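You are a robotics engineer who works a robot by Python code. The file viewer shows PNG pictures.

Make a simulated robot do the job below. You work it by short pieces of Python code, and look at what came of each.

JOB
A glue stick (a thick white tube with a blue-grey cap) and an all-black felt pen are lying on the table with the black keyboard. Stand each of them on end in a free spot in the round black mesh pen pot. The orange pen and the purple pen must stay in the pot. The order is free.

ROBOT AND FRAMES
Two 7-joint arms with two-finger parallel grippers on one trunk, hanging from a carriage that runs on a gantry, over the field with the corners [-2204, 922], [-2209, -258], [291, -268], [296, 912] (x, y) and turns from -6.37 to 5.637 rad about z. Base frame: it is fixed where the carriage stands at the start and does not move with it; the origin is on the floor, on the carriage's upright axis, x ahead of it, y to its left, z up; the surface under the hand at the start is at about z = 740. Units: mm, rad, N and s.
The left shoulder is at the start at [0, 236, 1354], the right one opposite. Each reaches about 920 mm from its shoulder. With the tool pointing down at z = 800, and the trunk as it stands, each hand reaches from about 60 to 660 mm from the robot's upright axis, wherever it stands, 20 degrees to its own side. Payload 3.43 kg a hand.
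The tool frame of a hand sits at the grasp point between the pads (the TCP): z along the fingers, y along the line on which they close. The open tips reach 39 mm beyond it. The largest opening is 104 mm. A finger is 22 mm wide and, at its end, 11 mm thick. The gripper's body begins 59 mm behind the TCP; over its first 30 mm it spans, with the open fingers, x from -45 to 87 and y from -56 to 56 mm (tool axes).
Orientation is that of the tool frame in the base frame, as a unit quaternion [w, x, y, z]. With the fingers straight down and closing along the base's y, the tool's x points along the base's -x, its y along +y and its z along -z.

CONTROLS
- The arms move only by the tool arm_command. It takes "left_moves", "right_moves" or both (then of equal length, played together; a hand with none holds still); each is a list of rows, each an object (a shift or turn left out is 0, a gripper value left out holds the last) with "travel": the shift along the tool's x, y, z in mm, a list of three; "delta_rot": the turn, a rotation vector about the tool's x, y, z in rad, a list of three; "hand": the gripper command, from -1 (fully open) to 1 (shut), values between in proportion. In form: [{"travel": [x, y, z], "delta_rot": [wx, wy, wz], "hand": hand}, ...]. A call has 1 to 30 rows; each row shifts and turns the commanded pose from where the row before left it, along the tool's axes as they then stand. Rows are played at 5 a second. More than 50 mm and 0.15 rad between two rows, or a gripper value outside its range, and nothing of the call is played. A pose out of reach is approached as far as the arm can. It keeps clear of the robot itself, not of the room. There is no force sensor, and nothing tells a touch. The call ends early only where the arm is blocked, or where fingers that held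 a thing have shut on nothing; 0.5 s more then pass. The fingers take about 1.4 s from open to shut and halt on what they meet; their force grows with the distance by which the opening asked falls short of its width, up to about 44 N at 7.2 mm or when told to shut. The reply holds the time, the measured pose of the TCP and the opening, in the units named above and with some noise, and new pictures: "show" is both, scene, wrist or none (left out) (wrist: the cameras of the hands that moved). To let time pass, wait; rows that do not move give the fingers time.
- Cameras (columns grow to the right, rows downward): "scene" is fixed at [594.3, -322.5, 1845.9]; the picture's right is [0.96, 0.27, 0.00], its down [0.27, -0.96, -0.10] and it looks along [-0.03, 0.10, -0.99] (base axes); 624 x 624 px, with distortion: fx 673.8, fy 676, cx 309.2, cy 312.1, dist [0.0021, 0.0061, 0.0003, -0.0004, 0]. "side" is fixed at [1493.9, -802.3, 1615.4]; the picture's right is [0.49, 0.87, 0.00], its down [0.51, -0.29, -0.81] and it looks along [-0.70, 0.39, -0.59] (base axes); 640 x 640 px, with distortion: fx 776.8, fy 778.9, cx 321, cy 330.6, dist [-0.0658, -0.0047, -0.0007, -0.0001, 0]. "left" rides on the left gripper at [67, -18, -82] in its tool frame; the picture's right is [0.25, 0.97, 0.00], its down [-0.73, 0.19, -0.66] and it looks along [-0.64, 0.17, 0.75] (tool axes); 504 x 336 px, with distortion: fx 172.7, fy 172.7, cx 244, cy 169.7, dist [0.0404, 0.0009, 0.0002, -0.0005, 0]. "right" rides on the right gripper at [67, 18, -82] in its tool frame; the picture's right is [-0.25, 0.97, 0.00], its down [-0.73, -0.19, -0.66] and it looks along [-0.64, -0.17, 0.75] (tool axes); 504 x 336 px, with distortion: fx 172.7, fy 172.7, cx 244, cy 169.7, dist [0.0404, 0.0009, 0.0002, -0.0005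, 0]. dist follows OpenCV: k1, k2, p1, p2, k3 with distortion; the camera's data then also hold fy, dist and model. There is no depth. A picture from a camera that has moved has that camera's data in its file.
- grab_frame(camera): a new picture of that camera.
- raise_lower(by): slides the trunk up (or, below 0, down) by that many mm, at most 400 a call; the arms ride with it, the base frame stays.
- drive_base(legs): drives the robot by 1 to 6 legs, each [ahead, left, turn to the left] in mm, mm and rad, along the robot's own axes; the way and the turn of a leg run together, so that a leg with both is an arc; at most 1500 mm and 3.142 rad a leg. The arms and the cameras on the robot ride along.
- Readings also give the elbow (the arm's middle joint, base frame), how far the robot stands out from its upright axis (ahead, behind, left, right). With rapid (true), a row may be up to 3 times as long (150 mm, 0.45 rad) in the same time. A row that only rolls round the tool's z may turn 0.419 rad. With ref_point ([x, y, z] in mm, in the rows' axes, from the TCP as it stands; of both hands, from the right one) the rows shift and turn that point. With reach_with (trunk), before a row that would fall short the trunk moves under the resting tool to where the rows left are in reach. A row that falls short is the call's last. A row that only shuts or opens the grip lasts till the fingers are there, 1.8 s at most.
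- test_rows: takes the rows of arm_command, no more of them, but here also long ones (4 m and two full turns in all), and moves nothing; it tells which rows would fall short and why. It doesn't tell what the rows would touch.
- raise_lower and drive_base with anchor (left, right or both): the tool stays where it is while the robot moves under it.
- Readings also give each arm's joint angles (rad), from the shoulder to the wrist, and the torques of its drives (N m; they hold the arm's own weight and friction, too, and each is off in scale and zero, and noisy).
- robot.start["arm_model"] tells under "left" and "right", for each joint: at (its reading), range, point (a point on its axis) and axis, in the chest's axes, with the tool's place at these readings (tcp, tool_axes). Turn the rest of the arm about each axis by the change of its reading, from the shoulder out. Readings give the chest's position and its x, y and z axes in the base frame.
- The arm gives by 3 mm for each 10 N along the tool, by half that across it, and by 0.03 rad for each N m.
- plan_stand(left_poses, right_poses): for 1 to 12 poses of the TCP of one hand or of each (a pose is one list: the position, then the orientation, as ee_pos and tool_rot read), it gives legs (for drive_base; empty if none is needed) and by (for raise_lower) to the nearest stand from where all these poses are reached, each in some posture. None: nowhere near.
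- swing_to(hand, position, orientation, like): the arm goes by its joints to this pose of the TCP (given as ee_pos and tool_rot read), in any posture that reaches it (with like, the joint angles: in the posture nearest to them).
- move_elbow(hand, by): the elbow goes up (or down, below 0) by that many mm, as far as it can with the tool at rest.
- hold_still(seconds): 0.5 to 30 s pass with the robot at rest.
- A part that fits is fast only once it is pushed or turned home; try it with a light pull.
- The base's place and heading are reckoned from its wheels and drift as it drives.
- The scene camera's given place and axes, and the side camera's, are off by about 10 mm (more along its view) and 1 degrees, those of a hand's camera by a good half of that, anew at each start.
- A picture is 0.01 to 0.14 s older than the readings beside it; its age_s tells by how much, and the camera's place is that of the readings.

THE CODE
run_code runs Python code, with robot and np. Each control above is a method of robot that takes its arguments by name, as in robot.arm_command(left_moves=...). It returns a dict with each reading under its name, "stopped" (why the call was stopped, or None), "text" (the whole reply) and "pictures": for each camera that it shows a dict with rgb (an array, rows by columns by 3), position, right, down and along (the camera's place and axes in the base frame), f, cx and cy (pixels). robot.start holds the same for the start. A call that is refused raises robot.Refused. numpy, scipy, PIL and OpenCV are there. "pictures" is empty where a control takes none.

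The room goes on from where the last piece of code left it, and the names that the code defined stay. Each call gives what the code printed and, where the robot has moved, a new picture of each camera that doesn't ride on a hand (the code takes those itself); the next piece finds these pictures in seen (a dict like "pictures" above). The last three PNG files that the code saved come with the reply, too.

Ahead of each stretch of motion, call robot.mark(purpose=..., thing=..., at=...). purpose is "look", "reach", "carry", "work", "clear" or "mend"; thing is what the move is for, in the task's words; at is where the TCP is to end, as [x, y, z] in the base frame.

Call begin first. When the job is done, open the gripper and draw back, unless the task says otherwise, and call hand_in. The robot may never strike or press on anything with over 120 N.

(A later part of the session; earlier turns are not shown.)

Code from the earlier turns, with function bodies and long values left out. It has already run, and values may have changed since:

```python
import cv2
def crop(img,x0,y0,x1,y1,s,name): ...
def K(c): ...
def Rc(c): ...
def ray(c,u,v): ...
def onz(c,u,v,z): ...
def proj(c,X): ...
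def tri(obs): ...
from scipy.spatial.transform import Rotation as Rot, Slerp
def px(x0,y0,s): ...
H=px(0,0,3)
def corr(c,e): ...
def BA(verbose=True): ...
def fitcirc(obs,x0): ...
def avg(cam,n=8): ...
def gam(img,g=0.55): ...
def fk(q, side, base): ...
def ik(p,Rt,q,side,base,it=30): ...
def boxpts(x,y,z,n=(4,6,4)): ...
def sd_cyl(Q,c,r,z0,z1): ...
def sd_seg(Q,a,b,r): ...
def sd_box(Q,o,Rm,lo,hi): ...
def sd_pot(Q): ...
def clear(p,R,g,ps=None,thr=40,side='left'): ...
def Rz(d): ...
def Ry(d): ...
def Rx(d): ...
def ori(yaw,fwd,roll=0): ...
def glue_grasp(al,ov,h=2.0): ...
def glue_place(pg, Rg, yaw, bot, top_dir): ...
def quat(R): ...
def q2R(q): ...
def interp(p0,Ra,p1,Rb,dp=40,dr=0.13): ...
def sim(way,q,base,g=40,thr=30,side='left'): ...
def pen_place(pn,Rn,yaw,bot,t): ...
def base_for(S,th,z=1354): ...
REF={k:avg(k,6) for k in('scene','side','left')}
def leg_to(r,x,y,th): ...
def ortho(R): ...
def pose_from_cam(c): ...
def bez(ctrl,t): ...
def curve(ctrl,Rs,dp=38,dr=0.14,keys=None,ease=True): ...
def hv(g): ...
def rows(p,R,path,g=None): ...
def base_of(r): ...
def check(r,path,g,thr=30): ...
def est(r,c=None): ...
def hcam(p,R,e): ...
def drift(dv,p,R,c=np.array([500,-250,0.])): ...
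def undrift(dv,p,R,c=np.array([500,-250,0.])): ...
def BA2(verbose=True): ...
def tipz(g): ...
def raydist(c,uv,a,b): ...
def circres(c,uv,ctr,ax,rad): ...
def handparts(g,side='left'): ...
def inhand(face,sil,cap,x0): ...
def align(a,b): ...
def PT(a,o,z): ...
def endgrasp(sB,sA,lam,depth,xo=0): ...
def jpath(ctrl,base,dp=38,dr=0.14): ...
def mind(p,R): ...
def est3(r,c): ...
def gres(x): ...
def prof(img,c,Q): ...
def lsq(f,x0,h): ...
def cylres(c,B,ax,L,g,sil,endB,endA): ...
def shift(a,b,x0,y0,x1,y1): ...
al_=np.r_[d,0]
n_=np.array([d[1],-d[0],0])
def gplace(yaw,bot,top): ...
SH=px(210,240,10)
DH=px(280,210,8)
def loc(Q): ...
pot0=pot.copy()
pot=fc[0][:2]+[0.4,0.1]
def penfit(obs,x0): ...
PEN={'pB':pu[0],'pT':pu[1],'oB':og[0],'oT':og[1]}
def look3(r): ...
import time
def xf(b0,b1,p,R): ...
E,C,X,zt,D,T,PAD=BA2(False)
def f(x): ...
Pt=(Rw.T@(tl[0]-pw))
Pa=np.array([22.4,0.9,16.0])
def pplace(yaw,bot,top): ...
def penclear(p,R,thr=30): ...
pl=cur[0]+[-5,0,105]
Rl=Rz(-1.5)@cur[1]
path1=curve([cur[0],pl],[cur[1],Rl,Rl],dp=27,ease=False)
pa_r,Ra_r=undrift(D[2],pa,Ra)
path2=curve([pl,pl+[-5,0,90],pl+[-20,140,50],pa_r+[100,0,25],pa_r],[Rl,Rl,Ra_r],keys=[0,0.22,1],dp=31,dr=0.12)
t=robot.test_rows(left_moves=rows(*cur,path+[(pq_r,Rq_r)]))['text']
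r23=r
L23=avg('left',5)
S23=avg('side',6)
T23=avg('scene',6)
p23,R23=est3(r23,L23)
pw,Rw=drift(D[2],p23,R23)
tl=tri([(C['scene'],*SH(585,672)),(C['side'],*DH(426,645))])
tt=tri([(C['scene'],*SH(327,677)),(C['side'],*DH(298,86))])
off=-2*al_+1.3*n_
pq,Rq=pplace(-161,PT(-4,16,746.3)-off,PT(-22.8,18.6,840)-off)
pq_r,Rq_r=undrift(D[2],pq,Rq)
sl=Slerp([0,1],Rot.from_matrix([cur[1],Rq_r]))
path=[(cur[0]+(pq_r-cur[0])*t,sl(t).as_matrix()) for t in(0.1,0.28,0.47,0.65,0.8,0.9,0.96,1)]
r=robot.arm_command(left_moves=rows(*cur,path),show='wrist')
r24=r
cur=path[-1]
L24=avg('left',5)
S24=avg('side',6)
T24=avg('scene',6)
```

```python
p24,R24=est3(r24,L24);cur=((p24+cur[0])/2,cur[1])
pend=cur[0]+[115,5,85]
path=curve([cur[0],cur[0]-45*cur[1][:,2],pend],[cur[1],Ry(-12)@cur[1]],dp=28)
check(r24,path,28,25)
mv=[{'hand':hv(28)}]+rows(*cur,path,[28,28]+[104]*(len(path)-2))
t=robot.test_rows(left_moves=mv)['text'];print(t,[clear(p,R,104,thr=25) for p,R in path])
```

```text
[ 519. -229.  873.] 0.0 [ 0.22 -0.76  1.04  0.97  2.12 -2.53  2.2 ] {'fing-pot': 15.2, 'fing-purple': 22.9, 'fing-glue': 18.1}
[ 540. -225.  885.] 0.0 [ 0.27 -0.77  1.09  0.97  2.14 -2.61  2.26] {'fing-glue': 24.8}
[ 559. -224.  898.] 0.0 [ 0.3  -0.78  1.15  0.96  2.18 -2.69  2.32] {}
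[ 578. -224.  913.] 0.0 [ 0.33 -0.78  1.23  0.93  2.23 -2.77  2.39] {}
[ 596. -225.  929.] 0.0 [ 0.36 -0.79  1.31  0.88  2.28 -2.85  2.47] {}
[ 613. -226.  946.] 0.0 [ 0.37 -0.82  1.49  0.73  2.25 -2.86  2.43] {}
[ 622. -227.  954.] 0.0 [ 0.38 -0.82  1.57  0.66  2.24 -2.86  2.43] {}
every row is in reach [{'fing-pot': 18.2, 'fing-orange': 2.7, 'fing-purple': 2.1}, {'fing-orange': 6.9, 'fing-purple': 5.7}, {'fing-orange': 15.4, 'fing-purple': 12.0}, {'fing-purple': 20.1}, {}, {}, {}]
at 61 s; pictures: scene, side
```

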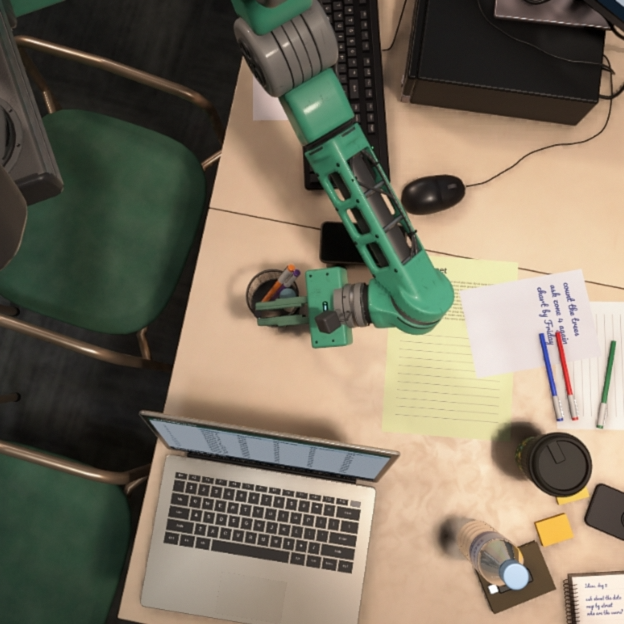

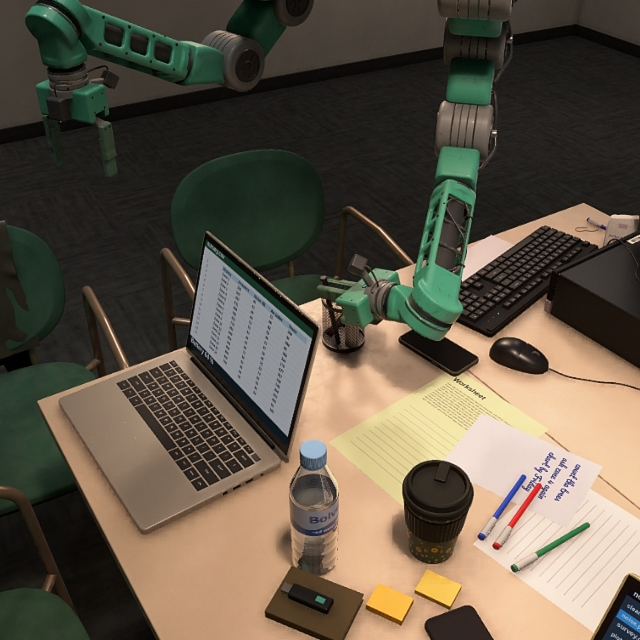

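```python
pend=cur[0]+[115,25,100]
path=curve([cur[0],cur[0]-45*cur[1][:,2],pend],[cur[1],cur[1],Ry(-26)@cur[1]],keys=[0,0.2,1],dp=28)
mv=[{'hand':hv(28)}]+rows(*cur,path,[28]*3+[104]*(len(path)-3))
t=robot.test_rows(left_moves=mv)['text'];print(t,[clear(p,R,28 if i<3 else 104,thr=25) for i,(p,R) in enumerate(path)])
assert t.startswith('every')
robot.mark(purpose='clear',thing='black felt pen',at=pend.round(1).tolist())
r=robot.arm_command(left_moves=mv,show='wrist');print(r['text']);r25=r
time.sleep(2)
L25=avg('left',4);crop(gam(L25['rgb'],0.7),0,0,504,336,3,'a.png')
S25=avg('side',6);crop(gam(S25['rgb'],0.6),290,260,400,370,9,'b.png')
T25=avg('scene',6);crop(gam(T25['rgb'],0.6),210,240,320,340,10,'c.png')
```

```text
every row is in reach [{'fing-pot': 16.2, 'fing-purple': 22.6, 'fing-glue': 19.0}, {}, {}, {'fing-purple': 19.7}, {}, {}, {}]
time_s: 63.6
left_ee_pos: [621.8, -206.2, 969.4]
left_tool_rot: [-0.42, -0.149, 0.89, -0.098]
left_finger_gap: 103.6
left_joint angles: [0.387, -0.941, 1.398, 1.148, 2.075, -2.827, 2.395]
left_joint torques: [0.33, 6.43, 15.28, 9.66, 0.99, 0.76, 0.19]
left_elbow: [457.7, 59.1, 1124.8]
right_ee_pos: [195.8, -556.1, 1090.5]
right_tool_rot: [0.0, 0.462, 0.887, 0.0]
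right_finger_gap: 103.9
right_joint angles: [0.309, -0.97, 1.662, 1.372, 1.834, 2.875, 1.524]
right_joint torques: [0.18, 6.46, 20.0, 9.15, 0.1, -0.15, 0.08]
right_elbow: [94.9, -221.6, 1159.3]
left joints allow a turn about the tool's z of: [5.411, -0.698]
trunk travel left (down, up): [-362.0, 278.0]
robot x, y, heading: [283.6, -87.6, -0.96]
stands out: [391.0, 213.0, 433.0, 408.0]
chest position: [286.7, -86.6, 1351.6]
chest axes: [[0.5734, -0.8192, 0.0], [0.8192, 0.5734, 0.0], [0.0, 0.0, 1.0]]
at 64 s; pictures: scene, side, a.png, b.png, c.png
```

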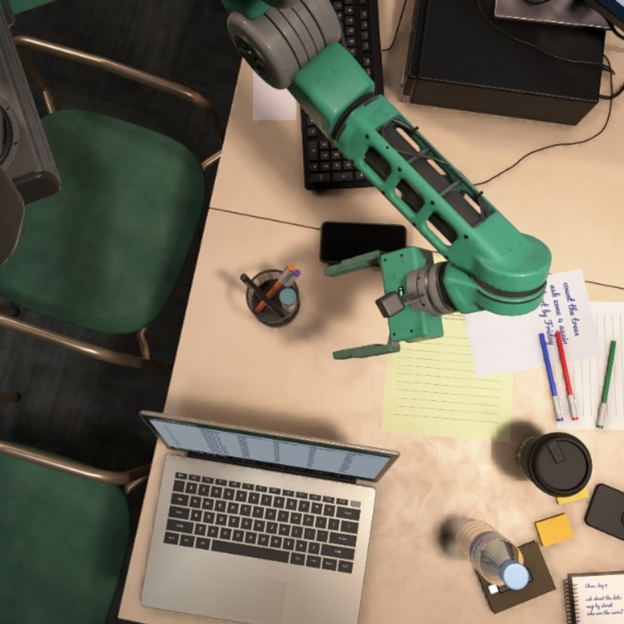

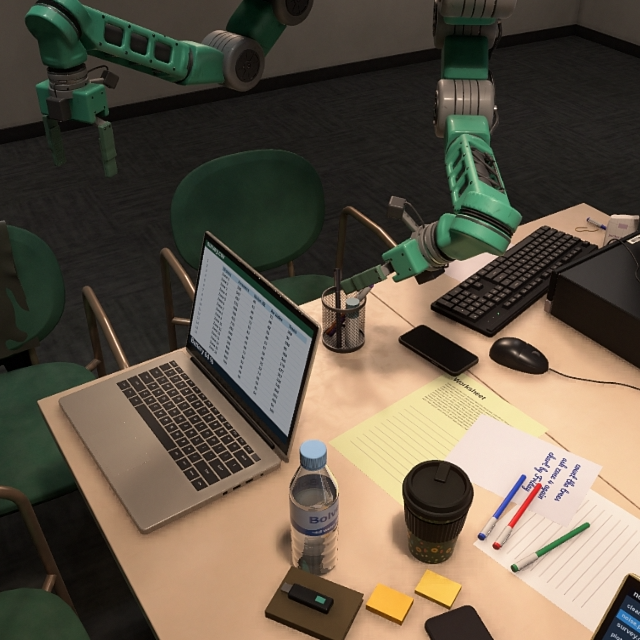

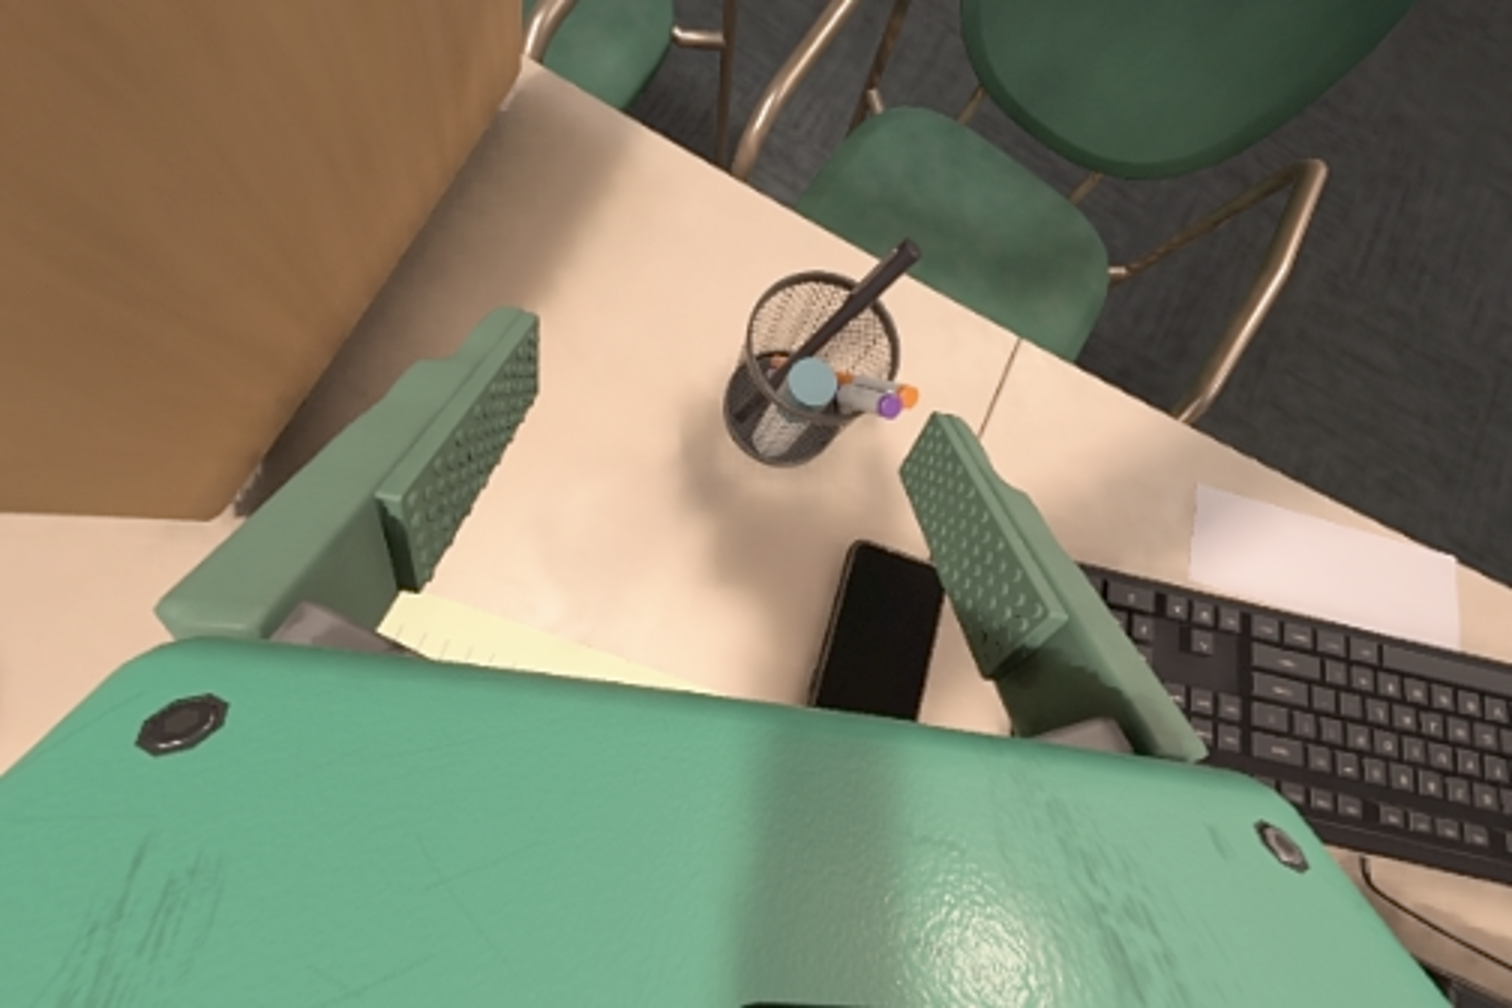

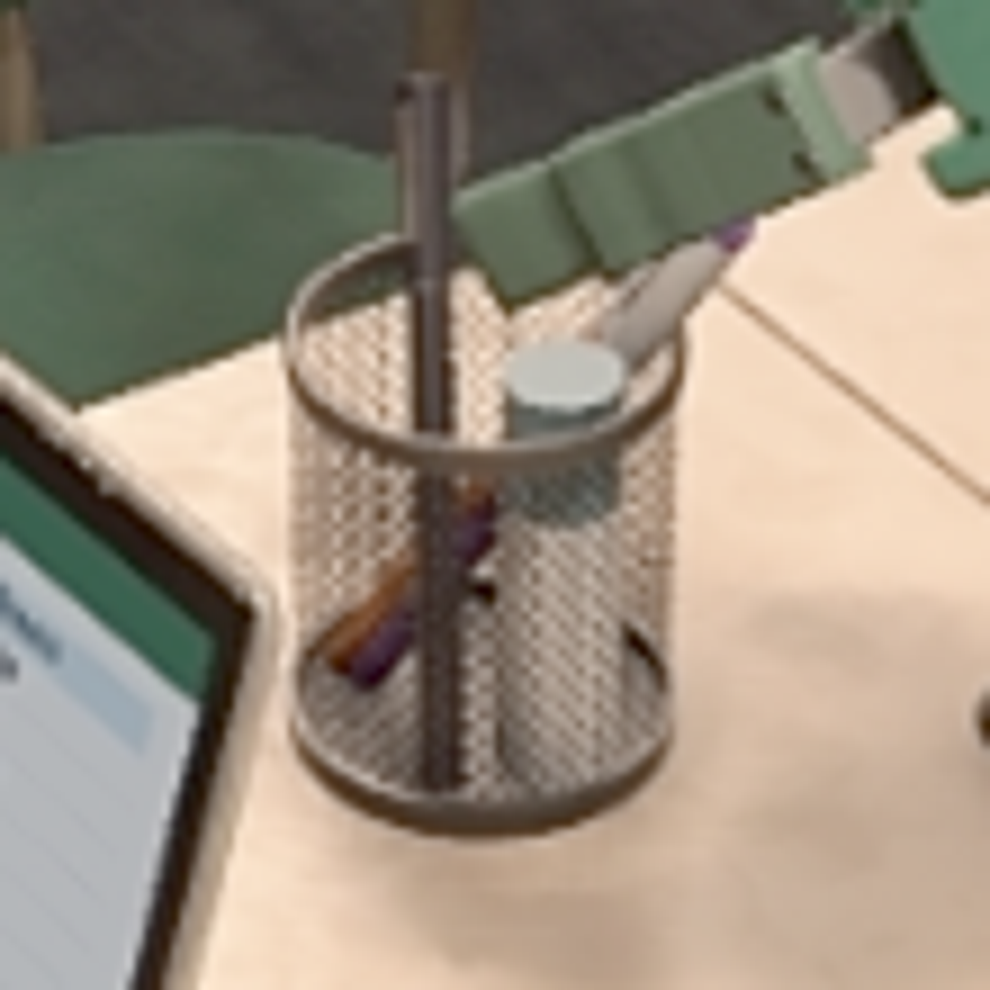

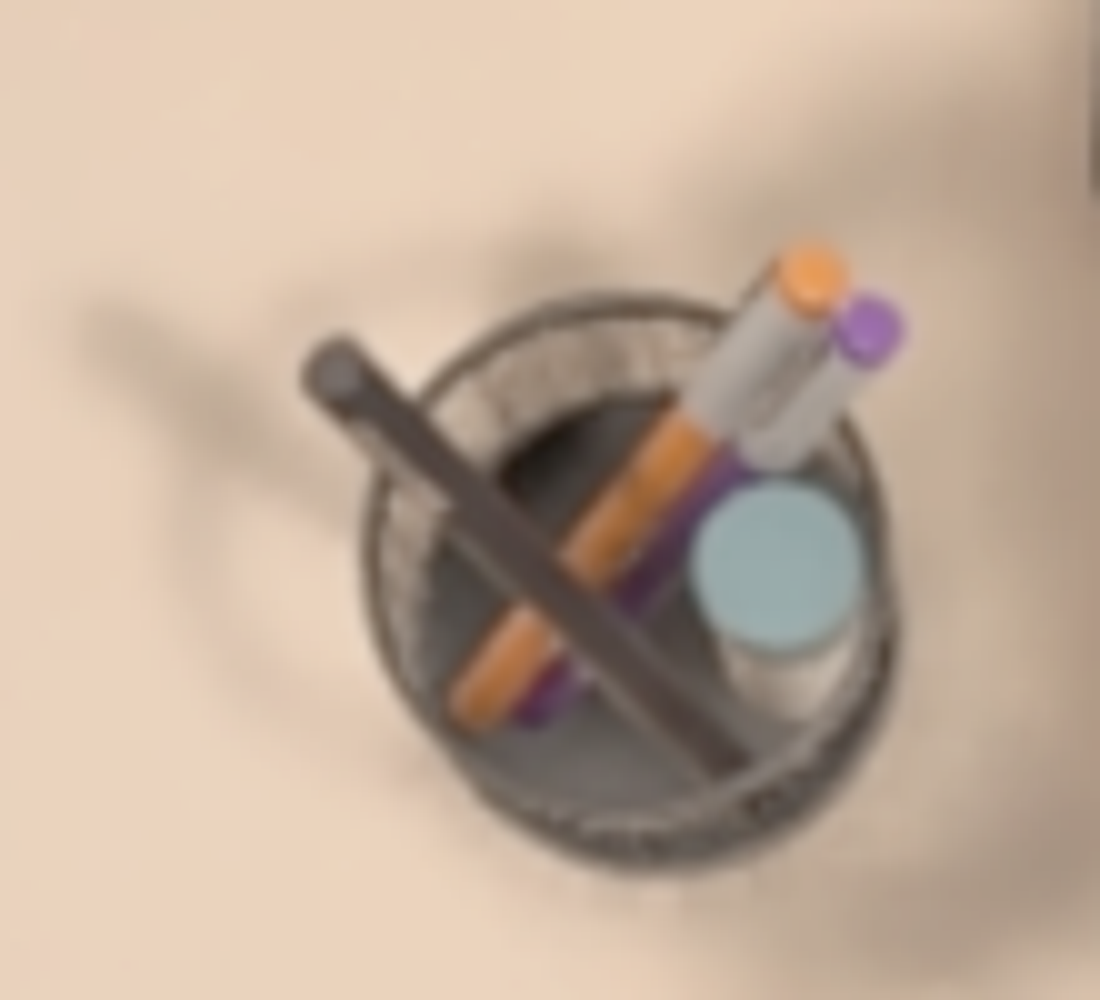

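```python
p25,R25=est3(r25,L25);c25=hcam(*drift(D[2],p25,R25),E['left']);DL=px(290,260,9)
tt=tri([(C['scene'],*SH(337,373)),(C['side'],*DL(430,84)),(c25,*H(909,249))]);tb=tri([(C['scene'],*SH(738,768)),(C['side'],*DL(443,788))])
v=tt[0]-tb[0];print('pen',loc(tt[0]),loc(tb[0]),np.linalg.norm(v),np.degrees(np.arccos(v[2]/np.linalg.norm(v))))
print('glue top',loc(tri([(C['scene'],*SH(777,565)),(C['side'],*DL(566,376)),(c25,*H(813,382))])[0]))
print('pot moved',np.linalg.norm(pot-pot0))
for a,b,a0,b0 in(('pB','pT','purpleB0','purple0'),('oB','oT','orangeB0','orange0')):
    u1=PEN[b]-PEN[a];u0=X.get(b0,X[b0[:-1]])-X.get(a0,X[a0[:-1]])
    print(np.linalg.norm((PEN[a]+PEN[b]-X[a0[:-1]]-X[b0[:-1]])/2),np.degrees(np.arccos(u1@u0/np.linalg.norm(u1)/np.linalg.norm(u0))),np.degrees(np.arccos(u0[2]/np.linalg.norm(u0))))
for n,bx in dict(laptop=(120,370,248,498),bottle=(284,470,340,582),cup=(400,456,480,552),mouse=(484,330,556,380),phone=(396,320,484,380)).items(): print(n,shift(REF['side']['rgb'],S25['rgb'],*bx))
T26=avg('scene',6);print('still',np.abs(cv2.GaussianBlur(T26['rgb'].astype(float)-T25['rgb'],(0,0),1))[255:335,230:310].max())
```

```text
pen [-25.3 -41.  869. ] [  0.9  24.8 743.6] 144.09861232367265 29.442296495236747
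glue top [ 20.7   9.8 840.2]
pot moved 26.022247288933215
17.313778671109358 4.423066216559523 30.211950030991265
20.466677006434683 8.646774904107055 29.727359981094192
laptop [-0.01 -0.01]
bottle [ 0.05 -0.01]
cup [-0.    0.02]
mouse [-0.02 -0.01]
phone [ 0.13 -0.01]
still 0.9697162463023774
at 64 s; pictures: none, as the robot has not moved
```

Request:
hand_in()

```text
Handed in.
```

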